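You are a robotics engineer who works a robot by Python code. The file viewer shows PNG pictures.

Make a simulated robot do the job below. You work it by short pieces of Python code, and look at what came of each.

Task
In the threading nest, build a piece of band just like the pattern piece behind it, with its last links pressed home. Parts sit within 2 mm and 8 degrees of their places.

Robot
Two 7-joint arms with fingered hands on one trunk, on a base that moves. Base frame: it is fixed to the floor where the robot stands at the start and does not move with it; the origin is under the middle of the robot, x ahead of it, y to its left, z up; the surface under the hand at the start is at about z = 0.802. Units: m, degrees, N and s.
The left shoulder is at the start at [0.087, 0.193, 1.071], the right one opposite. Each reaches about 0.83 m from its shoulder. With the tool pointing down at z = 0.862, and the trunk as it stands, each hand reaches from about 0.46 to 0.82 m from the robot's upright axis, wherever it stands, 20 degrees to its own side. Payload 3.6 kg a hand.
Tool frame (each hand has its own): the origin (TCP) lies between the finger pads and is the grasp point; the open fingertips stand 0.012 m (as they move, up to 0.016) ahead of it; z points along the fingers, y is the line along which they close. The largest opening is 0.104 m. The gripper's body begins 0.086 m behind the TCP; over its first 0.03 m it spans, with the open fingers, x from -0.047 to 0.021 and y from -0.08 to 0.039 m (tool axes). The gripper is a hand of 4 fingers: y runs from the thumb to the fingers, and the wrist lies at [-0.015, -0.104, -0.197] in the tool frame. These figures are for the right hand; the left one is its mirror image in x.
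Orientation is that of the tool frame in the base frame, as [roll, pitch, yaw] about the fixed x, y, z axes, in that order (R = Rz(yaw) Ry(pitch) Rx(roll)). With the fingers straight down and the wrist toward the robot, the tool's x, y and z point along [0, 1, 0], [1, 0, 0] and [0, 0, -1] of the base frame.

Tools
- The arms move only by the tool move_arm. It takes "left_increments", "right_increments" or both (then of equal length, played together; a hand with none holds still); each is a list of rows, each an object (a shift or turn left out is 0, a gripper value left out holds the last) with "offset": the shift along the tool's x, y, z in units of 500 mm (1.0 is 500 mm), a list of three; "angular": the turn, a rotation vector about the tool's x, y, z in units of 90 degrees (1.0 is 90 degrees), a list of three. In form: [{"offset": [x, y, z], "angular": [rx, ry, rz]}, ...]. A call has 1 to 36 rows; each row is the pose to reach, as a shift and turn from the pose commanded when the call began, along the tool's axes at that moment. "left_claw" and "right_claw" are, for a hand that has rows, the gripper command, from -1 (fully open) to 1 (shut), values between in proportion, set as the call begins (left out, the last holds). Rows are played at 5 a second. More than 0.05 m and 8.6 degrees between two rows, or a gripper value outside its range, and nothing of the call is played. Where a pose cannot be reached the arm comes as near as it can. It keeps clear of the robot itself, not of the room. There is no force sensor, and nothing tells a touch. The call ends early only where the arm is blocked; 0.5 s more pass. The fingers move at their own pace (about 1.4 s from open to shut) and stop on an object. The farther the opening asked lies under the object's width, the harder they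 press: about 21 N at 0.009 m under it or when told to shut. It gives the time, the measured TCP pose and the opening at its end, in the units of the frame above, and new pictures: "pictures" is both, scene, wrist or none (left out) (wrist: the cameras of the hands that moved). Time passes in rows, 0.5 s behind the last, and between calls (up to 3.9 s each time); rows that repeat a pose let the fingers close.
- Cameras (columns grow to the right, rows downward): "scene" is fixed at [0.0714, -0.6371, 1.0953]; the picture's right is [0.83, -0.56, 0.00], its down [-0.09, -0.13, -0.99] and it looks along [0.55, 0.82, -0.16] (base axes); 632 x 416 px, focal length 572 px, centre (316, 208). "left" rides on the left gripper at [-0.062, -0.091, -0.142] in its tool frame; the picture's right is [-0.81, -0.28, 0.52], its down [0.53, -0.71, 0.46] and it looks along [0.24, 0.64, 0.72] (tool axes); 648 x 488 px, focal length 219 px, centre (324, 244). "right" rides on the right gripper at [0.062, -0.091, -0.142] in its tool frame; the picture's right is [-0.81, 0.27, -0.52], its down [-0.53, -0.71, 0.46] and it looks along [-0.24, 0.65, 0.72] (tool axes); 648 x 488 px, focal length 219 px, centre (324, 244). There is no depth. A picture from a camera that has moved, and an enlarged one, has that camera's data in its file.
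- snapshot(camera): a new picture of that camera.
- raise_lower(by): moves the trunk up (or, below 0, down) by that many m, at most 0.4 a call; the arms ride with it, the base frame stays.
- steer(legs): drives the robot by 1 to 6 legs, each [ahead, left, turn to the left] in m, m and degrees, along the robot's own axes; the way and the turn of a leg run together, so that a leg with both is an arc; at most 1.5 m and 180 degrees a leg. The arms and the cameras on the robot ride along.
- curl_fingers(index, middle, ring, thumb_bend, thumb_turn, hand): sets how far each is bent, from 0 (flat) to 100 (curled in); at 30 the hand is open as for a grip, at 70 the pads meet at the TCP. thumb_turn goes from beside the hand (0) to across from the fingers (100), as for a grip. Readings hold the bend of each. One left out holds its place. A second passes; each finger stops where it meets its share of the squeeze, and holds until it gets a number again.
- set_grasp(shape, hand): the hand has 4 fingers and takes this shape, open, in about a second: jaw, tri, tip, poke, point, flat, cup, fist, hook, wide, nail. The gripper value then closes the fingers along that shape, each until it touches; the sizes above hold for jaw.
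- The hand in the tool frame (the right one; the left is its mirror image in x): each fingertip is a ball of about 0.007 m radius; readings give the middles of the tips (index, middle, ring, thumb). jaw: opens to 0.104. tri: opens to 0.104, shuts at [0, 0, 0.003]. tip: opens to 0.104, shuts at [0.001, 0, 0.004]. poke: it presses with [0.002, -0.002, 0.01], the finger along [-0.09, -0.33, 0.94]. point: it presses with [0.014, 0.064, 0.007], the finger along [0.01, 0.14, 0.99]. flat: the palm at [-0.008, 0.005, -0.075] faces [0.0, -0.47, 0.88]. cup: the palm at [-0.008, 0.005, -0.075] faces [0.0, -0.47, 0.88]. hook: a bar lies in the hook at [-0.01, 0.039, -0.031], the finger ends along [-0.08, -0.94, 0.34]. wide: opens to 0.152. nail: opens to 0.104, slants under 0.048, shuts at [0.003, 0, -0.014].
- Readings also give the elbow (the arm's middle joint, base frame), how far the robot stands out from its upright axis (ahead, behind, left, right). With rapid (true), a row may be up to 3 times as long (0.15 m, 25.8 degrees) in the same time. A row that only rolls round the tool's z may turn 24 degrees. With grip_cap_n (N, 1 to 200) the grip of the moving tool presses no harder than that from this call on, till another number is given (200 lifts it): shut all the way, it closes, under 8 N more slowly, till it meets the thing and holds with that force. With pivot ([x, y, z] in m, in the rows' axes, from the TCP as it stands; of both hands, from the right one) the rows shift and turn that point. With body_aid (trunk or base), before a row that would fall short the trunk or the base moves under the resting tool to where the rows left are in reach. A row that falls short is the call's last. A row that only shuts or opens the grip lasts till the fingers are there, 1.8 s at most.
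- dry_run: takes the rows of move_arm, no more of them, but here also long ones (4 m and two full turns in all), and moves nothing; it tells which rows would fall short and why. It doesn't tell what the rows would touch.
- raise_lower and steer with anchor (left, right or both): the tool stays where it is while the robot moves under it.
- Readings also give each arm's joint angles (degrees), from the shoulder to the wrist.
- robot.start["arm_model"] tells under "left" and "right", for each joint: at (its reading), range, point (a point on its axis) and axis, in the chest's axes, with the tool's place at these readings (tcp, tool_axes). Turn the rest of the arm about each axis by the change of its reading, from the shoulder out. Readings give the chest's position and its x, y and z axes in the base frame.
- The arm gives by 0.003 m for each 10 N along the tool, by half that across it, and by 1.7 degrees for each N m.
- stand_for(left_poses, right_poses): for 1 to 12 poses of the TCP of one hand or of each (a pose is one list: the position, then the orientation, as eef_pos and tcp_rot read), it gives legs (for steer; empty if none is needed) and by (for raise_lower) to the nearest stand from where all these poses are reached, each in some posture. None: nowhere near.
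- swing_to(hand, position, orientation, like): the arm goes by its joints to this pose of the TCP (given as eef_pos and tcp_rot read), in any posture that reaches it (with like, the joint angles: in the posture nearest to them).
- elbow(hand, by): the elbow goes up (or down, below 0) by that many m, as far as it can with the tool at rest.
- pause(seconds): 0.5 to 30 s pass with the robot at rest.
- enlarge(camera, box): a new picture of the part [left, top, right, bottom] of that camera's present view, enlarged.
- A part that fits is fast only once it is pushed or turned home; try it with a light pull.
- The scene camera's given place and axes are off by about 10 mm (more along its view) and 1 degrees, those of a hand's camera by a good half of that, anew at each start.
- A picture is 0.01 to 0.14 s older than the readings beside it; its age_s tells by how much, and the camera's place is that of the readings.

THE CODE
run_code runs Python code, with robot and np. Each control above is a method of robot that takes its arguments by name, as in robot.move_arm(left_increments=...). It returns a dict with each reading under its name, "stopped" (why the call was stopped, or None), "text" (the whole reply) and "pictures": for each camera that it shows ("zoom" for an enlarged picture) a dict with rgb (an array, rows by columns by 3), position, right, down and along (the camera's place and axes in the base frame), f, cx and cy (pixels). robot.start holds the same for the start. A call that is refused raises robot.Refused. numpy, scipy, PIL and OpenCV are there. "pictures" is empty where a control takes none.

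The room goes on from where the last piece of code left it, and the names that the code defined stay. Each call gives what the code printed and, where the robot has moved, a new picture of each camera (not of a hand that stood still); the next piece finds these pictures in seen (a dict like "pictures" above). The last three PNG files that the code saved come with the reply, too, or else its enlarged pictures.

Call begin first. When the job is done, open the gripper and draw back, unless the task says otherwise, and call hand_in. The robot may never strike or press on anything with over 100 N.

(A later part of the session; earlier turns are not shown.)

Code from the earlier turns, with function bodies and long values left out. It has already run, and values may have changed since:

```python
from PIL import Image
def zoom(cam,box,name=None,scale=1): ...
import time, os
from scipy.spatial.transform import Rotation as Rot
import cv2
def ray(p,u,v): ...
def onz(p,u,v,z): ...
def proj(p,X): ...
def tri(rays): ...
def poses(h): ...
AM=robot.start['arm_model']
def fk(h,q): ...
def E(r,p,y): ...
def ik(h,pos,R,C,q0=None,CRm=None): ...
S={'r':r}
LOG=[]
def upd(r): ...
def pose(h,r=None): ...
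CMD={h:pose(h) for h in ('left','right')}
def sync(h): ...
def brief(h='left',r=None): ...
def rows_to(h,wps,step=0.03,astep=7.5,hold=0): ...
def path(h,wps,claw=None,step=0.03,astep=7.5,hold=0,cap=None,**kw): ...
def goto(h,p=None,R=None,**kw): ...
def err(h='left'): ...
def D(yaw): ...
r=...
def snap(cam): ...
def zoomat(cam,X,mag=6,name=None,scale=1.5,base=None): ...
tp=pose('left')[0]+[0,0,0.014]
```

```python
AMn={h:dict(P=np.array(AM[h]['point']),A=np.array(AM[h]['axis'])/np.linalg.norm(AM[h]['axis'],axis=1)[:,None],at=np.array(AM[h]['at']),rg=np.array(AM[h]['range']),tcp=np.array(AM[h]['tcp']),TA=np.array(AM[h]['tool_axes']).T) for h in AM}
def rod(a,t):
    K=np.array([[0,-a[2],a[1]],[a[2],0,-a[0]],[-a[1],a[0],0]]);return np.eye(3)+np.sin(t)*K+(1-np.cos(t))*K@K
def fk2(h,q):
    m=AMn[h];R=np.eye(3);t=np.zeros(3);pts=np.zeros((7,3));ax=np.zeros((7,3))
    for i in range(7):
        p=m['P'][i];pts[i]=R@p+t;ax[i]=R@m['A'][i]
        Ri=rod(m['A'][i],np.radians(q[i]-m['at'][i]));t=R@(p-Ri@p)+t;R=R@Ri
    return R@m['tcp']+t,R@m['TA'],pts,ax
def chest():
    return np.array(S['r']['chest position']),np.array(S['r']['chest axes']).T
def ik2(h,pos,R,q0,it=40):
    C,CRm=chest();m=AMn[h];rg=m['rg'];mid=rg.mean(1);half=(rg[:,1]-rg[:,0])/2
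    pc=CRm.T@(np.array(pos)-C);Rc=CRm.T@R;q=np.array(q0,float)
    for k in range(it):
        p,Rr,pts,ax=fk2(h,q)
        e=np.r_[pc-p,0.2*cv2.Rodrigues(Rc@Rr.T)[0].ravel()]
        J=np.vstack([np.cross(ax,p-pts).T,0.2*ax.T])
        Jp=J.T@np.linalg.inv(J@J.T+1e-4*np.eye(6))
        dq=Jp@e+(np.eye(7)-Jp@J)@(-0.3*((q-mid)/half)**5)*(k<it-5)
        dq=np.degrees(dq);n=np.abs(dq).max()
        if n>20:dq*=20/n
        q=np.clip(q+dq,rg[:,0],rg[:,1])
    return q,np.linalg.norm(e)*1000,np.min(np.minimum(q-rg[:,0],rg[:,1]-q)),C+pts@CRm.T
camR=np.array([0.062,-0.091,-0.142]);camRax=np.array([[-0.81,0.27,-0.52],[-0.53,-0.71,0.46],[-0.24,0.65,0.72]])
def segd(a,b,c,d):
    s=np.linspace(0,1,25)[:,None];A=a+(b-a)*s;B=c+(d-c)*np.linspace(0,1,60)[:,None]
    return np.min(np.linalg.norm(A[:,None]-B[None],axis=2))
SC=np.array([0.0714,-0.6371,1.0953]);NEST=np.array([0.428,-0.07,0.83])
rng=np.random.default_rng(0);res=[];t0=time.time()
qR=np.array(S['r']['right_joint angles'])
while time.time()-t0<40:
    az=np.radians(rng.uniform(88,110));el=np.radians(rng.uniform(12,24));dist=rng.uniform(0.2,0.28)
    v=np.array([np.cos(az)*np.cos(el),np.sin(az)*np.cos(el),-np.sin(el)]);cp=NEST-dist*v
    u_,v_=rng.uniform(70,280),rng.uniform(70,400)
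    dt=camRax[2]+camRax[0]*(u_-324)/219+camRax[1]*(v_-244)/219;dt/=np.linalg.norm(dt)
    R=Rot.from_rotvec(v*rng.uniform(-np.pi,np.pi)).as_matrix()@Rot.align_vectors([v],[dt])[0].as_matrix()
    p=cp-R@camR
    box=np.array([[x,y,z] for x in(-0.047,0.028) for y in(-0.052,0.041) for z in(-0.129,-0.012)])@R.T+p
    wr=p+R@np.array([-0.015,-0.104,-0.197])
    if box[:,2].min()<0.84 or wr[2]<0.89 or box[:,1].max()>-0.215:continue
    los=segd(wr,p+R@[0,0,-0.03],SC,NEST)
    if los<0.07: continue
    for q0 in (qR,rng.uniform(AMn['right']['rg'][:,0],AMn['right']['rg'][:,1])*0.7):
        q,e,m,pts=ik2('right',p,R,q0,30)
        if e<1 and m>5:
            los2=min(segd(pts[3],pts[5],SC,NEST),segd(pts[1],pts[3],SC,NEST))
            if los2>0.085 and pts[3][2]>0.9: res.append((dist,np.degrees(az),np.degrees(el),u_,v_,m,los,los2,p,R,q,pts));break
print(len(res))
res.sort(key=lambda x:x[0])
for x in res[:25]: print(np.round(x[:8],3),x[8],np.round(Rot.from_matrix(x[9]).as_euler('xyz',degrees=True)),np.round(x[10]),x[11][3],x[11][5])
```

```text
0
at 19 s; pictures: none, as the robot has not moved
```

```python
from collections import Counter
print(ik2('right',*pose('right'),qR)[:3])
def search(T=40,azr=(85,115),elr=(15,32),dr=(0.2,0.32),ymax=-0.2):
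    res=[];t0=time.time();cn=Counter()
    while time.time()-t0<T:
        az=np.radians(rng.uniform(*azr));el=np.radians(rng.uniform(*elr));dist=rng.uniform(*dr)
        v=np.array([np.cos(az)*np.cos(el),np.sin(az)*np.cos(el),-np.sin(el)]);cp=NEST-dist*v
        u_,v_=rng.uniform(50,290),rng.uniform(50,430)
        dt=camRax[2]+camRax[0]*(u_-324)/219+camRax[1]*(v_-244)/219;dt/=np.linalg.norm(dt)
        ax=np.cross(dt,v);R=rod(v,rng.uniform(-np.pi,np.pi))@rod(ax/np.linalg.norm(ax),np.arccos(dt@v))
        p=cp-R@camR
        box=np.array([[x,y,z] for x in(-0.047,0.028) for y in(-0.052,0.041) for z in(-0.129,-0.012)])@R.T+p
        wr=p+R@np.array([-0.015,-0.104,-0.197])
        if box[:,2].min()<0.835 or wr[2]<0.88:cn['low']+=1;continue
        if box[:,1].max()>ymax:cn['y']+=1;continue
        los=segd(wr,p+R@[0,0,-0.03],SC,NEST)
        if los<0.06:cn['los']+=1;continue
        for q0 in (qR,rng.uniform(AMn['right']['rg'][:,0],AMn['right']['rg'][:,1])*0.7):
            q,e,m,pts=ik2('right',p,R,q0,30)
            if e<1 and m>3:
                los2=min(segd(pts[3],pts[5],SC,NEST),segd(pts[1],pts[3],SC,NEST))
                res.append((dist,np.degrees(az),np.degrees(el),u_,v_,m,los,los2,p,R,q,pts));break
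        else: cn['ik']+=1
    print(cn,len(res));return res
res=search()
res.sort(key=lambda x:-x[7])
for x in res[:30]: print(np.round(x[:8],3),x[8],np.round(Rot.from_matrix(x[9]).as_euler('xyz',degrees=True)),np.round(x[10]),x[11][3],x[11][5])
```

```text
(array([ 143.0071,   55.8066,  -72.1995,  123.8127,  -97.207 ,   97.6061, -114.1389]), np.float64(1.3171475596545826e-12), np.float64(17.393867126610857))
Counter({'low': 14390, 'y': 12119, 'los': 498, 'ik': 368}) 468
[  0.315 107.186  31.653  81.941 391.356   5.163   0.072   0.223] [ 0.3545 -0.2769  0.9137] [-127.   40.    3.] [ 151.  -18.  130.   87.   38.  101. -137.] [ 0.2969 -0.1681  1.1908] [ 0.4789 -0.3634  1.0785]
[  0.309  90.44   31.287 120.898 116.225   5.942   0.226   0.178] [ 0.5736 -0.2548  0.9165] [158.  17. 151.] [-15. 141.  17.  88.  43.  32.  48.] [ 0.2241 -0.432   1.2103] [ 0.4664 -0.3921  1.0569]
[ 0.299 88.492 27.867 97.359 93.139  6.482  0.215  0.174] [ 0.5471 -0.2941  0.8481] [169.  -0. 135.] [139. -17. 119.  88. 119.  88.  60.] [ 0.3183 -0.1779  1.1307] [ 0.4589 -0.4059  1.0207]
[  0.308  87.334  29.513  50.197 208.651  12.383   0.21    0.172] [ 0.5537 -0.2795  0.8832] [154. -11. 130.] [143. -11. 128.  90. 124.  93.  64.] [ 0.3176 -0.2075  1.1538] [ 0.4416 -0.426   1.0098]
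[ 0.261 92.848 31.537 81.499 51.226  4.378  0.213  0.166] [ 0.5696 -0.2604  0.8473] [173.   8. 140.] [-22. 143.  25.  87.  -0.  17. 102.] [ 0.2461 -0.4221  1.1877] [ 0.4786 -0.3524  1.0298]
[  0.313 100.587  31.571 108.154 101.342   8.832   0.239   0.152] [ 0.5645 -0.2927  0.8421] [-178.   -8.  139.] [123. -14.  95.  65. -57. -98. -96.] [ 0.3275 -0.1941  1.062 ] [ 0.5329 -0.3967  1.0377]
[  0.29  114.681  31.463  60.312 360.657   5.203   0.077   0.151] [ 0.3648 -0.2599  0.9229] [-121.   47.   14.] [-29. 142.  41.  76. -31. 109. -73.] [ 0.2585 -0.4201  1.1635] [ 0.5185 -0.3393  1.0649]
[  0.305  99.604  30.052 232.593  65.854   5.304   0.224   0.149] [ 0.5889 -0.2441  0.8766] [178.  22. 175.] [-30. 142.  41.  74. -15.  40.  80.] [ 0.2591 -0.4208  1.1607] [ 0.5219 -0.3503  1.0617]
[  0.286  88.553  31.678  97.573 200.547  12.305   0.198   0.145] [ 0.5397 -0.2561  0.8574] [164. -15. 130.] [-22. 135.  23.  89.  25.  25.  94.] [ 0.2237 -0.456   1.1713] [ 0.4559 -0.3986  1.0081]
[  0.317  87.696  21.974 219.236 115.607  15.929   0.198   0.137] [ 0.5481 -0.2617  0.8807] [159.  23. 163.] [-22. 131.  28.  88.  22.  34.  48.] [ 0.2127 -0.4688  1.1653] [ 0.457  -0.4099  1.0214]
[  0.318  93.132  25.125 270.     89.331  10.025   0.204   0.135] [ 0.5462 -0.2748  0.8433] [177.  12. 171.] [-31. 137.  38.  76. -16.  44.  84.] [ 0.246  -0.4421  1.1501] [ 0.5049 -0.3835  1.0344]
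[  0.282 112.166  21.897 154.514 421.621   6.082   0.064   0.135] [ 0.369  -0.2395  0.8884] [-138.   54.  -16.] [-35. 141.  44.  76. -27. 105. -51.] [ 0.2638 -0.4234  1.1412] [ 0.5154 -0.337   1.0268]
[  0.311  87.568  24.496  84.402 132.131  19.324   0.212   0.129] [ 0.5685 -0.2647  0.9237] [142.  17. 146.] [-21. 128.  26.  90.  49.  34.  34.] [ 0.1989 -0.4815  1.1614] [ 0.4427 -0.4251  1.0158]
[ 0.317 94.311 22.828 84.138 84.242 14.658  0.248  0.123] [ 0.5961 -0.2779  0.89  ] [151.  14. 148.] [-30. 132.  33.  77.  30.  35.  55.] [ 0.2289 -0.4623  1.1437] [ 0.4844 -0.4288  1.0116]
[  0.296  85.64   17.989 166.214 166.4    16.7     0.186   0.12 ] [ 0.5421 -0.2393  0.8843] [141.  14. 154.] [-28. 130.  26.  87.  47.  44.  34.] [ 0.2184 -0.472   1.1435] [ 0.4468 -0.4212  0.973 ]
[  0.3    85.59   20.146  50.858 422.472  45.407   0.203   0.118] [ 0.5495 -0.2424  0.9311] [112. -29. 150.] [ 60.  28.   3.  82. 119. -57. -46.] [ 0.1626 -0.3898  0.8329] [ 0.4398 -0.4354  0.903 ]
[  0.316 108.589  17.339 104.802 330.124   8.765   0.086   0.115] [ 0.3652 -0.2777  0.8925] [-96.  45.  22.] [-37. 136.  37.  70. -19. 106. -86.] [ 0.2493 -0.4471  1.1237] [ 0.5059 -0.4203  0.9922]
[  0.315  87.267  25.227  94.403 295.144  17.587   0.208   0.112] [ 0.5436 -0.2311  0.9474] [127.  -4. 154.] [-31. 129.  31.  82.  52.  57.  51.] [ 0.2191 -0.4741  1.1348] [ 0.4615 -0.4365  0.981 ]
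[  0.303  90.55   20.758 211.124 393.71   39.072   0.176   0.112] [ 0.5242 -0.2033  0.9039] [114. -51. 167.] [ 66.  22.   3.  71. 112. -76. -25.] [ 0.1935 -0.3607  0.8375] [ 0.4731 -0.4202  0.8837]
[  0.296  90.956  17.918  70.319 142.653  15.66    0.223   0.111] [ 0.5803 -0.2516  0.8982] [135.  11. 146.] [-33. 131.  30.  81.  56.  47.  33.] [ 0.2284 -0.4671  1.1295] [ 0.4639 -0.4305  0.965 ]
[  0.307  92.889  28.893 280.678 423.219  22.078   0.169   0.11 ] [ 0.5235 -0.2017  0.8949] [-140.  -83.   51.] [  56.   34.   -6.   91.  -79.   54. -150.] [ 0.1428 -0.4135  0.8376] [ 0.4233 -0.4013  0.9085]
[  0.31   86.619  19.998 223.052  77.23   25.406   0.189   0.108] [ 0.5568 -0.2589  0.9106] [156.  43. 163.] [-23. 122.  36.  98.  25.  22.  23.] [ 0.1815 -0.4993  1.1445] [ 0.4246 -0.4014  1.0214]
[ 0.315 90.557 17.751 67.301 90.673 20.474  0.22   0.108] [ 0.5839 -0.2755  0.9218] [133.  24. 144.] [-29. 127.  31.  84.  55.  44.  21.] [ 0.2069 -0.4843  1.1342] [ 0.4503 -0.4443  0.9826]
[  0.306 110.553  23.195 136.141 196.236   3.08    0.093   0.106] [ 0.3819 -0.2297  0.9759] [-69.  49.  33.] [-39. 134.  46.  70.  -0. 112. -72.] [ 0.2461 -0.4529  1.1146] [ 0.5103 -0.4109  1.0038]
[  0.305  85.976  24.09  181.062 390.089  20.624   0.18    0.106] [ 0.5239 -0.2214  0.9005] [126. -51. 148.] [ 63.  46. -22.  84. -46.  47. 151.] [ 0.1498 -0.46    0.8854] [ 0.4365 -0.4272  0.9086]
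[  0.317  87.151  26.798 158.804 208.285  20.614   0.194   0.106] [ 0.5333 -0.2538  0.882 ] [152.  -9. 148.] [-31. 126.  38.  83.  15.  39.  84.] [ 0.2098 -0.4829  1.1308] [ 0.4637 -0.4288  1.0027]
[  0.305  93.47   30.76   91.017 366.384  15.681   0.219   0.106] [ 0.5667 -0.2259  0.9084] [140. -35. 138.] [-36. 131.  36.  79.  47.  43.  87.] [ 0.2324 -0.4654  1.121 ] [ 0.4753 -0.4206  0.9698]
[  0.289  85.55   23.51   74.347 415.809  38.255   0.192   0.105] [ 0.5508 -0.2313  0.9101] [122. -37. 142.] [ 60.  15.  16.  87.  91. -68. -26.] [ 0.1744 -0.3324  0.8125] [ 0.4315 -0.4206  0.9124]
[  0.301  94.272  24.877  97.979 124.448  16.18    0.231   0.105] [ 0.5779 -0.2656  0.8585] [158.  -0. 145.] [-37. 131.  44.  76.   4.  33.  89.] [ 0.2328 -0.4652  1.1202] [ 0.4924 -0.4139  1.0025]
[  0.294  87.637  23.845  65.815 280.374  17.819   0.208   0.105] [ 0.5568 -0.229   0.9227] [129.  -7. 147.] [-34. 129.  32.  84.  57.  50.  49.] [ 0.2217 -0.4744  1.1249] [ 0.4563 -0.4249  0.9626]
at 19 s; pictures: none, as the robot has not moved
```

```python
Robs=E(145,12,146);pobs=np.array([0.565,-0.27,0.90])
for q0 in ([143,49,-130,85,40,34,40],[143,49,-130,85,-131,-34,-140],[-21,128,26,90,49,34,34]):
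    for dz in (0,0.12):
        q,e,m,pts=ik2('right',pobs+[0,0,dz],Robs,q0);print(np.round(q),round(e,2),round(m),pts[3],pts[5],segd(pts[3],pts[5],SC,NEST),segd(pts[1],pts[3],SC,NEST))
print(pobs+Robs@camR)
upd(robot.set_grasp(shape='fist',hand='right'))
try:
    r=upd(robot.swing_to(hand='right',position=[0.565,-0.27,1.02],orientation=[145,12,146],like=[150,50,-130,85,40,34,40]));print(r['text'])
except robot.Refused as e: print(e)
```

```text
[113.  65. -87.  87. -27.  31.  93.] 0.0 57 [ 0.1736 -0.5134  1.0406] [ 0.4486 -0.4313  1.0024] 0.02224960533802613 0.014545473678057556
[124.  65. -80.  88. -43.  40. 118.] 0.0 46 [ 0.1754 -0.5138  1.0739] [ 0.4486 -0.4313  1.1225] 0.0449474129191834 0.04247635867779405
[ 147.   59. -135.   87. -158.  -30. -122.] 0.0 6 [ 0.1916 -0.4992  1.1174] [ 0.4486 -0.4312  1.0025] 0.09165236364511405 0.08733187794160287
[ 169.   55. -146.   88. -164.  -33. -103.] 0.91 0 [ 0.172  -0.4898  1.1853] [ 0.4485 -0.4312  1.1225] 0.1494971451581979 0.14390674782910007
[-27. 125.  34.  87.  35.  33.  49.] 0.0 22 [ 0.1995 -0.4887  1.1384] [ 0.4485 -0.4312  1.0024] 0.11508748656886736 0.10871501820792624
[-11. 125.  33.  88.  17.  34.  76.] 0.0 22 [ 0.1722 -0.4888  1.187 ] [ 0.4486 -0.4313  1.1224] 0.15136457520423618 0.14549261747605666
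[ 0.4164 -0.358   0.9498]
time_s: 25.1
left_eef_pos: [0.4396, 0.0292, 0.9297]
left_tcp_rot: [-180.0, -0.1, 90.1]
left_gripper_width: 0.0
left_shape: nail
left_bend: [76.0, 100.0, 100.0, 51.0, 100.0]
left_fingertips: [[-0.0049, 0.0062, -0.0143], [0.008, -0.003, -0.0575], [0.0248, -0.0054, -0.0643], [-0.0028, -0.0056, -0.016]]
left_joint angles: [114.6, 38.3, -70.1, 123.0, 54.4, -98.8, 75.5]
left_elbow: [0.2753, 0.3176, 1.0501]
right_eef_pos: [0.5653, -0.2706, 1.0194]
right_tcp_rot: [145.1, 12.0, 146.0]
right_gripper_width: 0.0
right_shape: fist
right_bend: [100.0, 100.0, 100.0, 86.0, 85.0]
right_fingertips: [[0.0051, -0.0055, -0.0578], [-0.0087, -0.0075, -0.0581], [-0.0246, -0.0097, -0.0617], [0.0195, 0.0177, -0.0195]]
right_joint angles: [138.2, 65.2, -102.1, 87.9, -28.1, 34.8, 107.0]
right_elbow: [0.1717, -0.5131, 1.1148]
trunk travel left (down, up): [-0.3, 0.236]
robot x, y, heading: [-0.0671, -0.0507, 0.1]
stands out: [0.66, 0.282, 0.434, 0.528]
chest position: [0.0006, -0.0501, 1.091]
chest axes: [[0.8315, 0.0018, -0.5556], [-0.0022, 1.0, 0.0], [0.5556, 0.0012, 0.8315]]
at 25 s; pictures: scene, right
```

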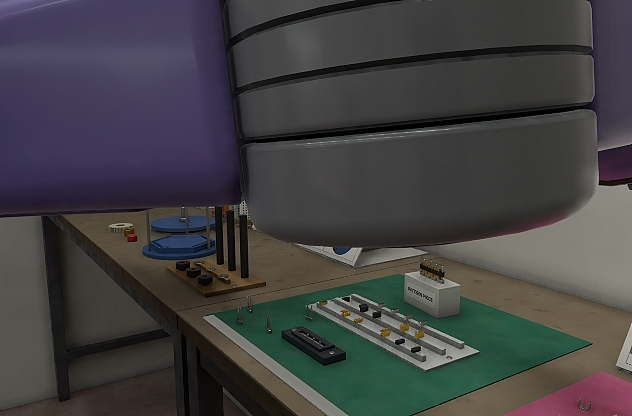

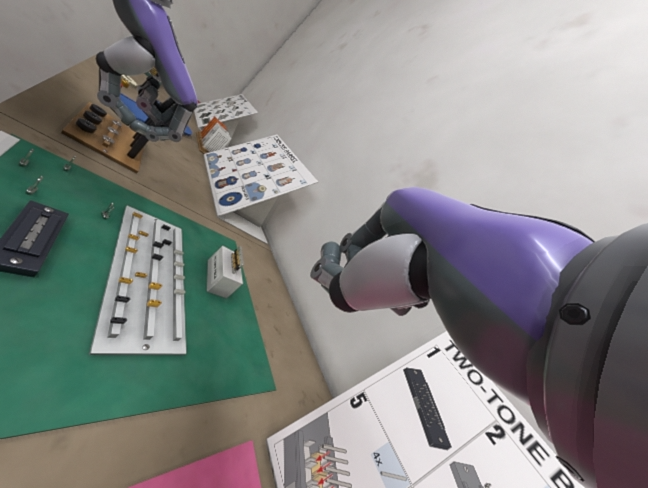

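```python
def campic(h,p,R):
    s=np.array([1,1,1.]) if h=='right' else np.array([-1,1,1.])
    P0=robot.start['pictures'][h];p0,R0=pose(h,robot.start)
    return dict(position=p+R@R0.T@(P0['position']-p0),right=R@R0.T@P0['right'],down=R@R0.T@P0['down'],along=R@R0.T@P0['along'],f=219.3,cx=324,cy=244)
pa=campic('right',np.array([0.401,-0.2201,1.0578]),E(179.9,0,90.2));pb=seen['right']
print(tri([ray(pa,419,138),ray(pb,447,332)]))
print(onz(pb,267,438,0.803), onz(pb,253,441,0.803))
tp=pose('left')[0]+[0,0,0.014]
z=zoomat('right',tp,6,'a.png')
z=zoom('right',[260,320,600,488],'b.png',1.5)
```

```text
(array([ 0.8391, -0.3163,  1.0647]), [np.float64(0.0002381196304845474), np.float64(0.00023811963048475378)])
[ 0.6929 -0.3116  0.803 ] [ 0.6698 -0.3091  0.803 ]
at 25 s; pictures: a.png, b.png
```

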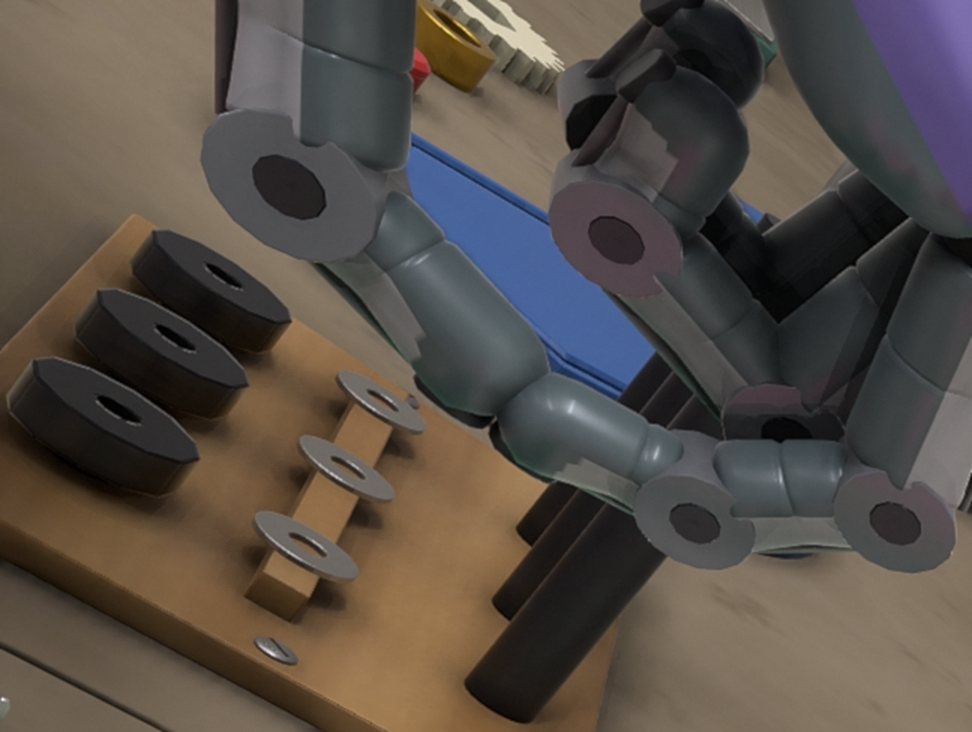

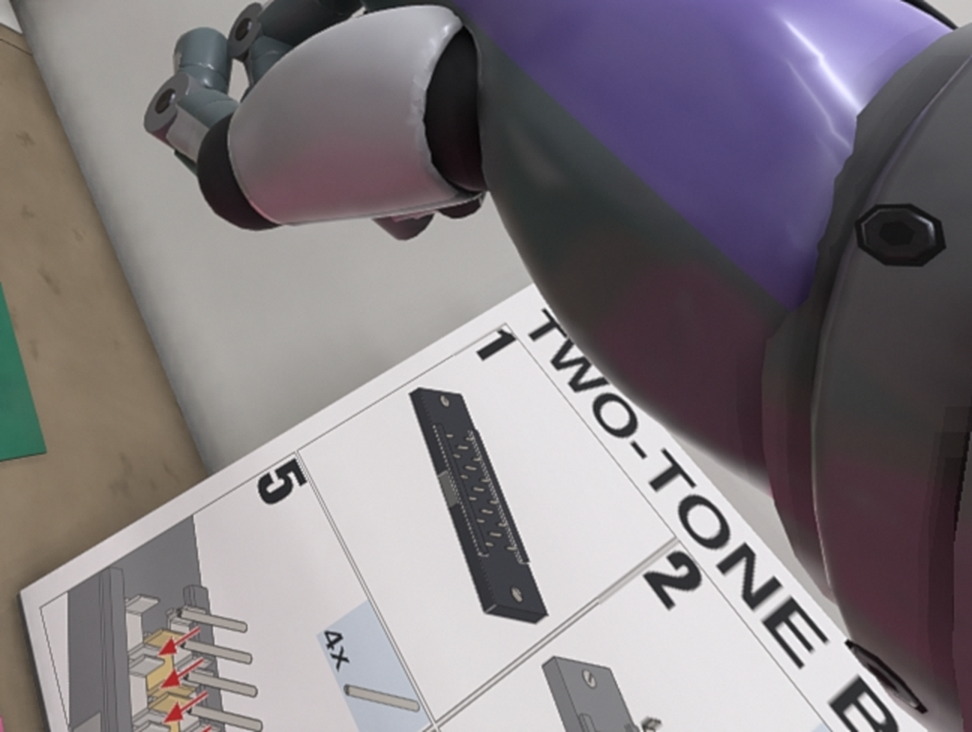

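```python
def mosaic(cam,pts,mag=4,pad=14):
    base=snap(cam);H,W=base['rgb'].shape[:2]
    pts=np.array(pts);ok=(pts-base['position'])@base['along']>0.02
    uv=proj(base,pts[ok])
    l,t=np.clip(np.floor(uv.min(0)-pad),0,[W,H]).astype(int);r_,b_=np.clip(np.ceil(uv.max(0)+pad),0,[W,H]).astype(int)
    out=np.zeros(((b_-t)*mag,(r_-l)*mag,3),np.uint8);w,h=W//mag,H//mag
    f=base['f']
    for y in range(t,b_,h-2):
        for x in range(l,r_,w-2):
            x0,y0=min(x,W-w),min(y,H-h);z=zoom(cam,[x0,y0,x0+w,y0+h])
            s=z['f']/(f*mag);cx=(base['cx']-l)*mag;cy=(base['cy']-t)*mag
            M=np.array([[s,0,(0.5-cx)*s+z['cx']-0.5],[0,s,(0.5-cy)*s+z['cy']-0.5]])
            wv=cv2.warpAffine(z['rgb'],M,out.shape[1::-1],flags=cv2.INTER_CUBIC|cv2.WARP_INVERSE_MAP,borderMode=cv2.BORDER_REPLICATE)
            a0,a1,b0,b1=(x-l)*mag+(mag if x>l else 0),(x-l+w)*mag,(y-t)*mag+(mag if y>t else 0),(y-t+h)*mag
            out[b0:b1,a0:a1]=wv[b0:b1,a0:a1]
    d=dict(rgb=out,f=f*mag,cx=(base['cx']-l)*mag,cy=(base['cy']-t)*mag,cam=cam,mag=mag)
    for k in('position','right','down','along'):d[k]=np.array(base[k])
    if cam!='scene':d['pose']=pose(cam)
    return d
ROI=[[x,y,z] for x,y in[(0.37,0.09),(0.40,-0.13),(0.49,-0.21),(0.59,-0.21),(0.59,0.06),(0.66,-0.11),(0.66,-0.02),(0.42,0.1)] for z in(0.80,0.85)]
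VIEWS=[];t0=time.time()
VIEWS.append(mosaic('right',ROI));print(time.time()-t0,VIEWS[-1]['rgb'].shape)
VIEWS.append(mosaic('left',ROI))
VIEWS.append(mosaic('scene',ROI,mag=6));print(time.time()-t0,VIEWS[-1]['rgb'].shape)
Image.fromarray(VIEWS[-1]['rgb']).save('a.png')
sync('right')
r=goto('right',[0.565,-0.27,0.91],Robs);brief('right');print(r['right_elbow'],r['right_joint angles'])
r=upd(robot.elbow(hand='right',by=0.1));print(r['text'])
```

```text
8.549661636352539 (1128, 1020, 3)
21.42193078994751 (858, 1824, 3)
right t 26.4 pos [0.5635, -0.2707, 0.9109] rot [145.0, 12.2, 145.8] w 0.0 tips [0.0051, -0.0055, -0.0578] [0.0195, 0.0177, -0.0195] stop None
[0.1751, -0.5137, 1.0634] [118.5, 65.0, -95.2, 87.1, -19.7, 29.6, 88.1]
time_s: 28.1
left_eef_pos: [0.4386, 0.027, 0.9304]
left_tcp_rot: [-180.0, -0.1, 90.1]
left_gripper_width: 0.0
left_shape: nail
left_bend: [76.0, 100.0, 100.0, 51.0, 100.0]
left_fingertips: [[-0.0049, 0.0062, -0.0143], [0.008, -0.003, -0.0575], [0.0248, -0.0054, -0.0643], [-0.0028, -0.0056, -0.016]]
left_joint angles: [115.0, 38.3, -69.8, 123.0, 54.8, -99.2, 75.4]
left_elbow: [0.275, 0.3173, 1.0474]
right_eef_pos: [0.5634, -0.2706, 0.9111]
right_tcp_rot: [145.0, 12.2, 145.9]
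right_gripper_width: 0.0
right_shape: fist
right_bend: [100.0, 100.0, 100.0, 86.0, 85.0]
right_fingertips: [[0.0051, -0.0055, -0.0578], [-0.0087, -0.0075, -0.0581], [-0.0246, -0.0097, -0.0617], [0.0195, 0.0177, -0.0195]]
right_joint angles: [152.8, 54.6, -147.1, 87.3, 36.3, 32.8, 47.7]
right_elbow: [0.1967, -0.4869, 1.1511]
trunk travel left (down, up): [-0.31, 0.226]
robot x, y, heading: [-0.067, -0.0507, 0.1]
stands out: [0.659, 0.283, 0.434, 0.511]
chest position: [0.0, -0.0501, 1.0878]
chest axes: [[0.8302, 0.0018, -0.5575], [-0.0021, 1.0, 0.0001], [0.5575, 0.0011, 0.8302]]
at 28 s; pictures: scene, right, a.png
```

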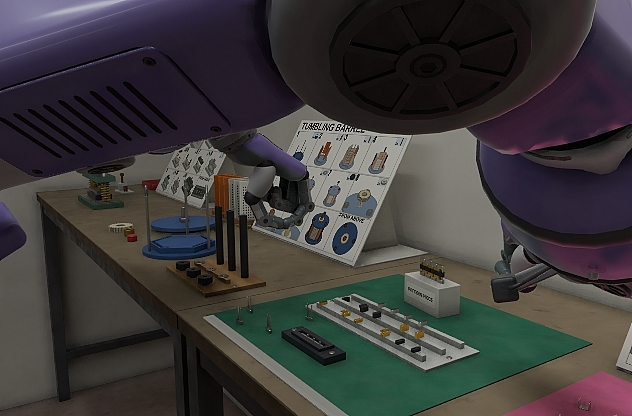

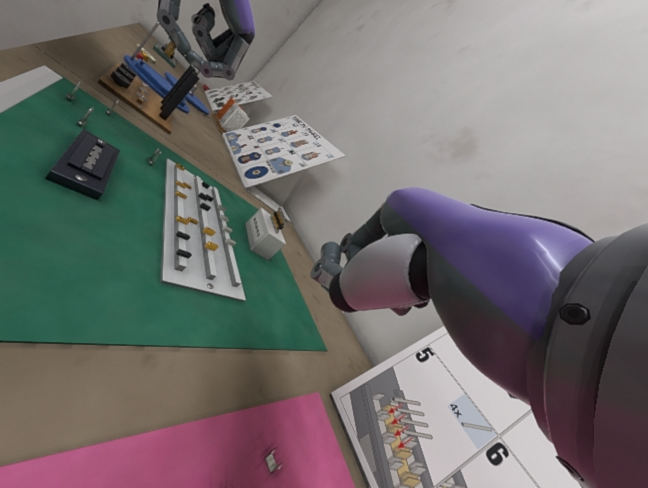

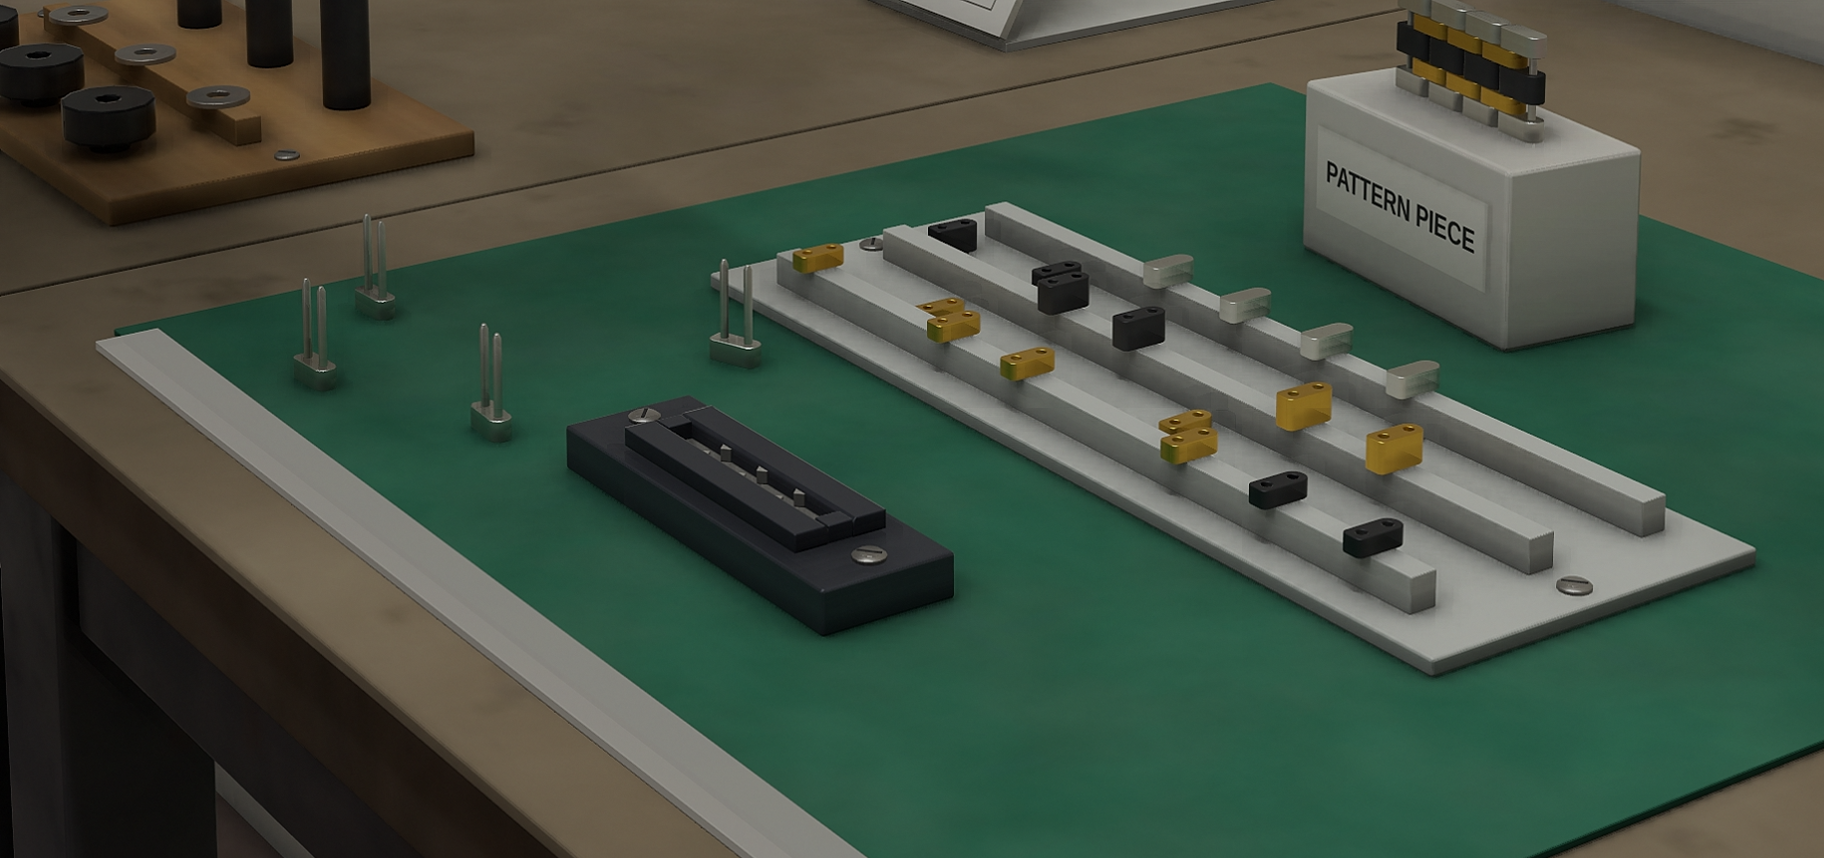

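```python
sync('left');sync('right')
VIEWS.append(mosaic('right',ROI,mag=6))
print(onz(VIEWS[2],345,105,0.815))
def tilt(yaw,rx=0,ry=0): return Rot.from_rotvec(np.radians([rx,ry,0])).as_matrix()@D(yaw)
for p,R in [([0.47,0.04,0.89],D(90)),([0.44,-0.02,0.88],D(90)),([0.53,0.05,0.89],D(105)),([0.50,0.03,0.91],tilt(80,-15,0)),([0.55,0.03,0.90],D(45))]:
    r=goto('left',p,R,hold=2);brief();print(err(),r['left_joint angles'],r['right_eef_pos'])
    VIEWS.append(mosaic('left',ROI))
Image.fromarray(VIEWS[-4]['rgb']).save('a.png')
```

```text
[0.5133 0.2397 0.815 ]
left t 28.9 pos [0.4722, 0.0437, 0.8907] rot [-179.9, -0.1, 90.1] w 0.0 tips [-0.0049, 0.0062, -0.0143] [-0.0028, -0.0056, -0.016] stop None
(array([2.2, 3.7, 0.7]), array([0.0999, 0.1001, 0.1001])) [110.4, 39.9, -72.0, 117.3, 49.3, -91.6, 70.6] [0.5634, -0.2706, 0.911]
left t 30.1 pos [0.4439, -0.0197, 0.8815] rot [-180.0, -0.1, 90.1] w 0.0 tips [-0.0049, 0.0062, -0.0143] [-0.0028, -0.0056, -0.016] stop None
(array([3.9, 0.3, 1.5]), array([0.1   , 0.0001, 0.1   ])) [109.3, 30.1, -74.9, 119.0, 45.4, -98.0, 79.5] [0.5635, -0.2703, 0.9109]
left t 31.7 pos [0.5313, 0.0512, 0.892] rot [-179.9, 0.2, 105.0] w 0.0 tips [-0.0049, 0.0062, -0.0143] [-0.0028, -0.0056, -0.016] stop None
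(array([1.3, 1.2, 2. ]), array([-0.2191,  0.0448, -0.0002])) [111.7, 32.5, -72.6, 102.0, 45.4, -95.0, 76.1] [0.5635, -0.2706, 0.9108]
left t 32.9 pos [0.4993, 0.032, 0.9118] rot [177.2, 14.9, 79.4] w 0.0 tips [-0.0049, 0.0062, -0.0143] [-0.0028, -0.0056, -0.016] stop None
(array([-0.7,  2. ,  1.8]), array([-0.1548, -0.1051, -0.2199])) [105.3, 45.5, -64.6, 111.6, 58.6, -70.7, 57.7] [0.5635, -0.2706, 0.9108]
left t 34.6 pos [0.5507, 0.0321, 0.9004] rot [179.8, 0.3, 44.7] w 0.0 tips [-0.0049, 0.0062, -0.0143] [-0.0028, -0.0056, -0.016] stop None
(array([0.7, 2.1, 0.4]), array([-0.3534,  0.0716, -0.2995])) [111.4, 36.5, -68.3, 87.5, 77.9, -66.5, 2.6] [0.5634, -0.2705, 0.9109]
at 35 s; pictures: scene, left, a.png
```

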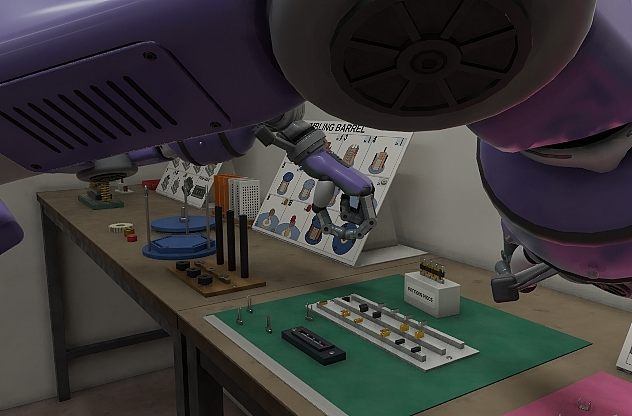

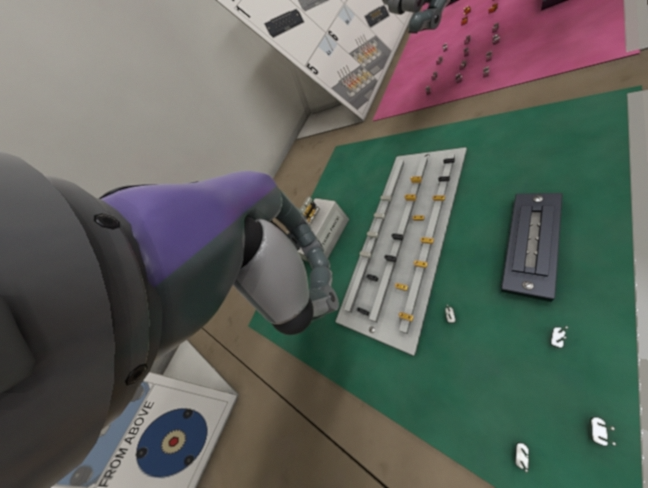

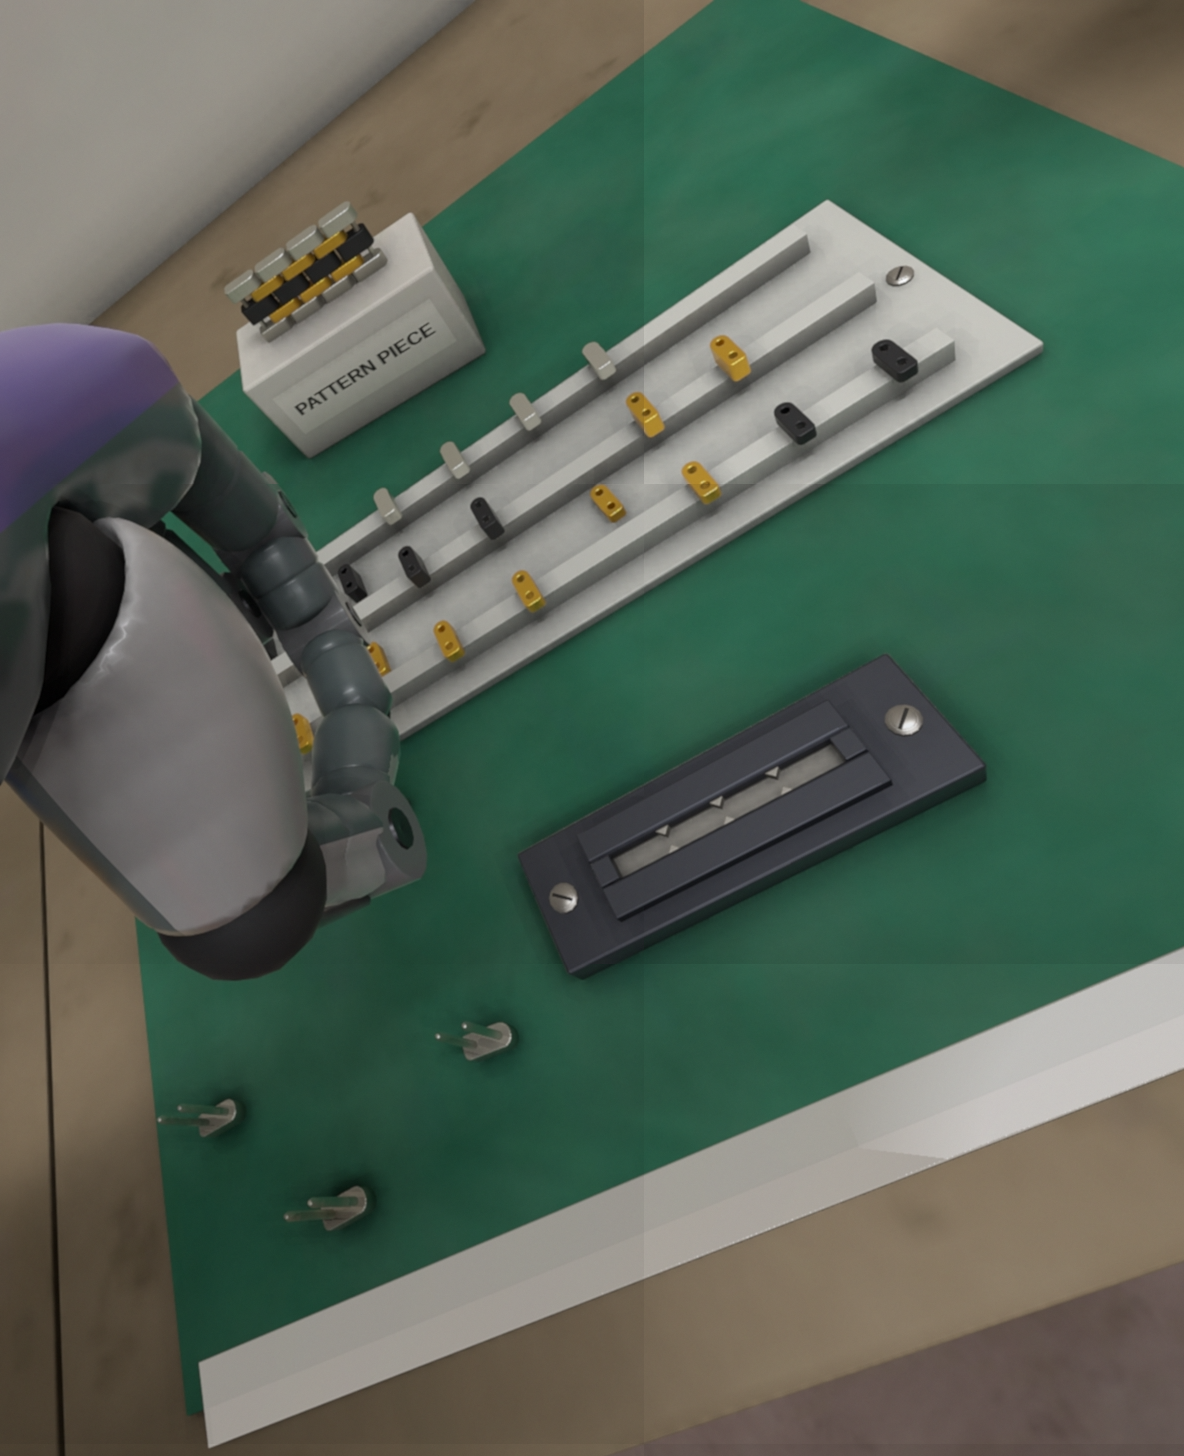

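```python
for p,R in [([0.56,0.02,0.90],D(0)),([0.55,-0.06,0.89],D(0)),([0.55,0.0,0.92],tilt(20,0,15)),([0.52,0.0,0.92],tilt(50,12,-15))]:
    r=goto('left',p,R,hold=2);brief();print(err(),r['left_joint angles'],r['right_eef_pos'])
    VIEWS.append(mosaic('left',ROI))
Image.fromarray(VIEWS[-3]['rgb']).save('a.png')
r=goto('left',[0.45,-0.03,0.88],D(90),hold=2);brief()
import pickle;pickle.dump(VIEWS,open('views.pkl','wb'))
```

```text
left t 36.5 pos [0.5604, 0.0221, 0.899] rot [179.7, 0.1, -0.1] w 0.0 tips [-0.0049, 0.0062, -0.0143] [-0.0028, -0.0056, -0.016] stop None
(array([ 0.4,  2.1, -1. ]), array([-0.2999,  0.1003, -0.0997])) [113.4, 21.8, -61.9, 54.3, 100.5, -85.1, -60.2] [0.5634, -0.2705, 0.911]
left t 37.7 pos [0.5511, -0.0571, 0.891] rot [179.7, 0.1, 0.1] w 0.0 tips [-0.0049, 0.0062, -0.0143] [-0.0028, -0.0056, -0.016] stop None
(array([1.1, 2.9, 1. ]), array([-0.3001,  0.0997,  0.1003])) [113.5, 14.2, -65.0, 55.2, 98.4, -79.5, -53.1] [0.5634, -0.2702, 0.911]
left t 39.1 pos [0.5515, 0.0055, 0.9221] rot [-174.9, 14.2, 20.8] w 0.0 tips [-0.0049, 0.0062, -0.0143] [-0.0028, -0.0056, -0.016] stop None
(array([1.5, 5.5, 2.1]), array([-0.1674,  0.0692,  0.1864])) [117.2, 18.2, -63.8, 50.3, 99.8, -87.0, -34.3] [0.5634, -0.2706, 0.9108]
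left t 40.8 pos [0.5215, 0.0048, 0.9211] rot [176.0, -18.9, 50.8] w 0.0 tips [-0.0049, 0.0062, -0.0143] [-0.0028, -0.0056, -0.016] stop None
(array([1.5, 4.8, 1.1]), array([ 0.0135, -0.1097,  0.1241])) [117.2, 35.8, -76.8, 108.7, 52.2, -73.6, 27.6] [0.5635, -0.2705, 0.9107]
left t 42.5 pos [0.4509, -0.0289, 0.8804] rot [179.9, 0.1, 89.9] w 0.0 tips [-0.0049, 0.0062, -0.0143] [-0.0028, -0.0056, -0.016] stop None
at 43 s; pictures: scene, left, a.png
```

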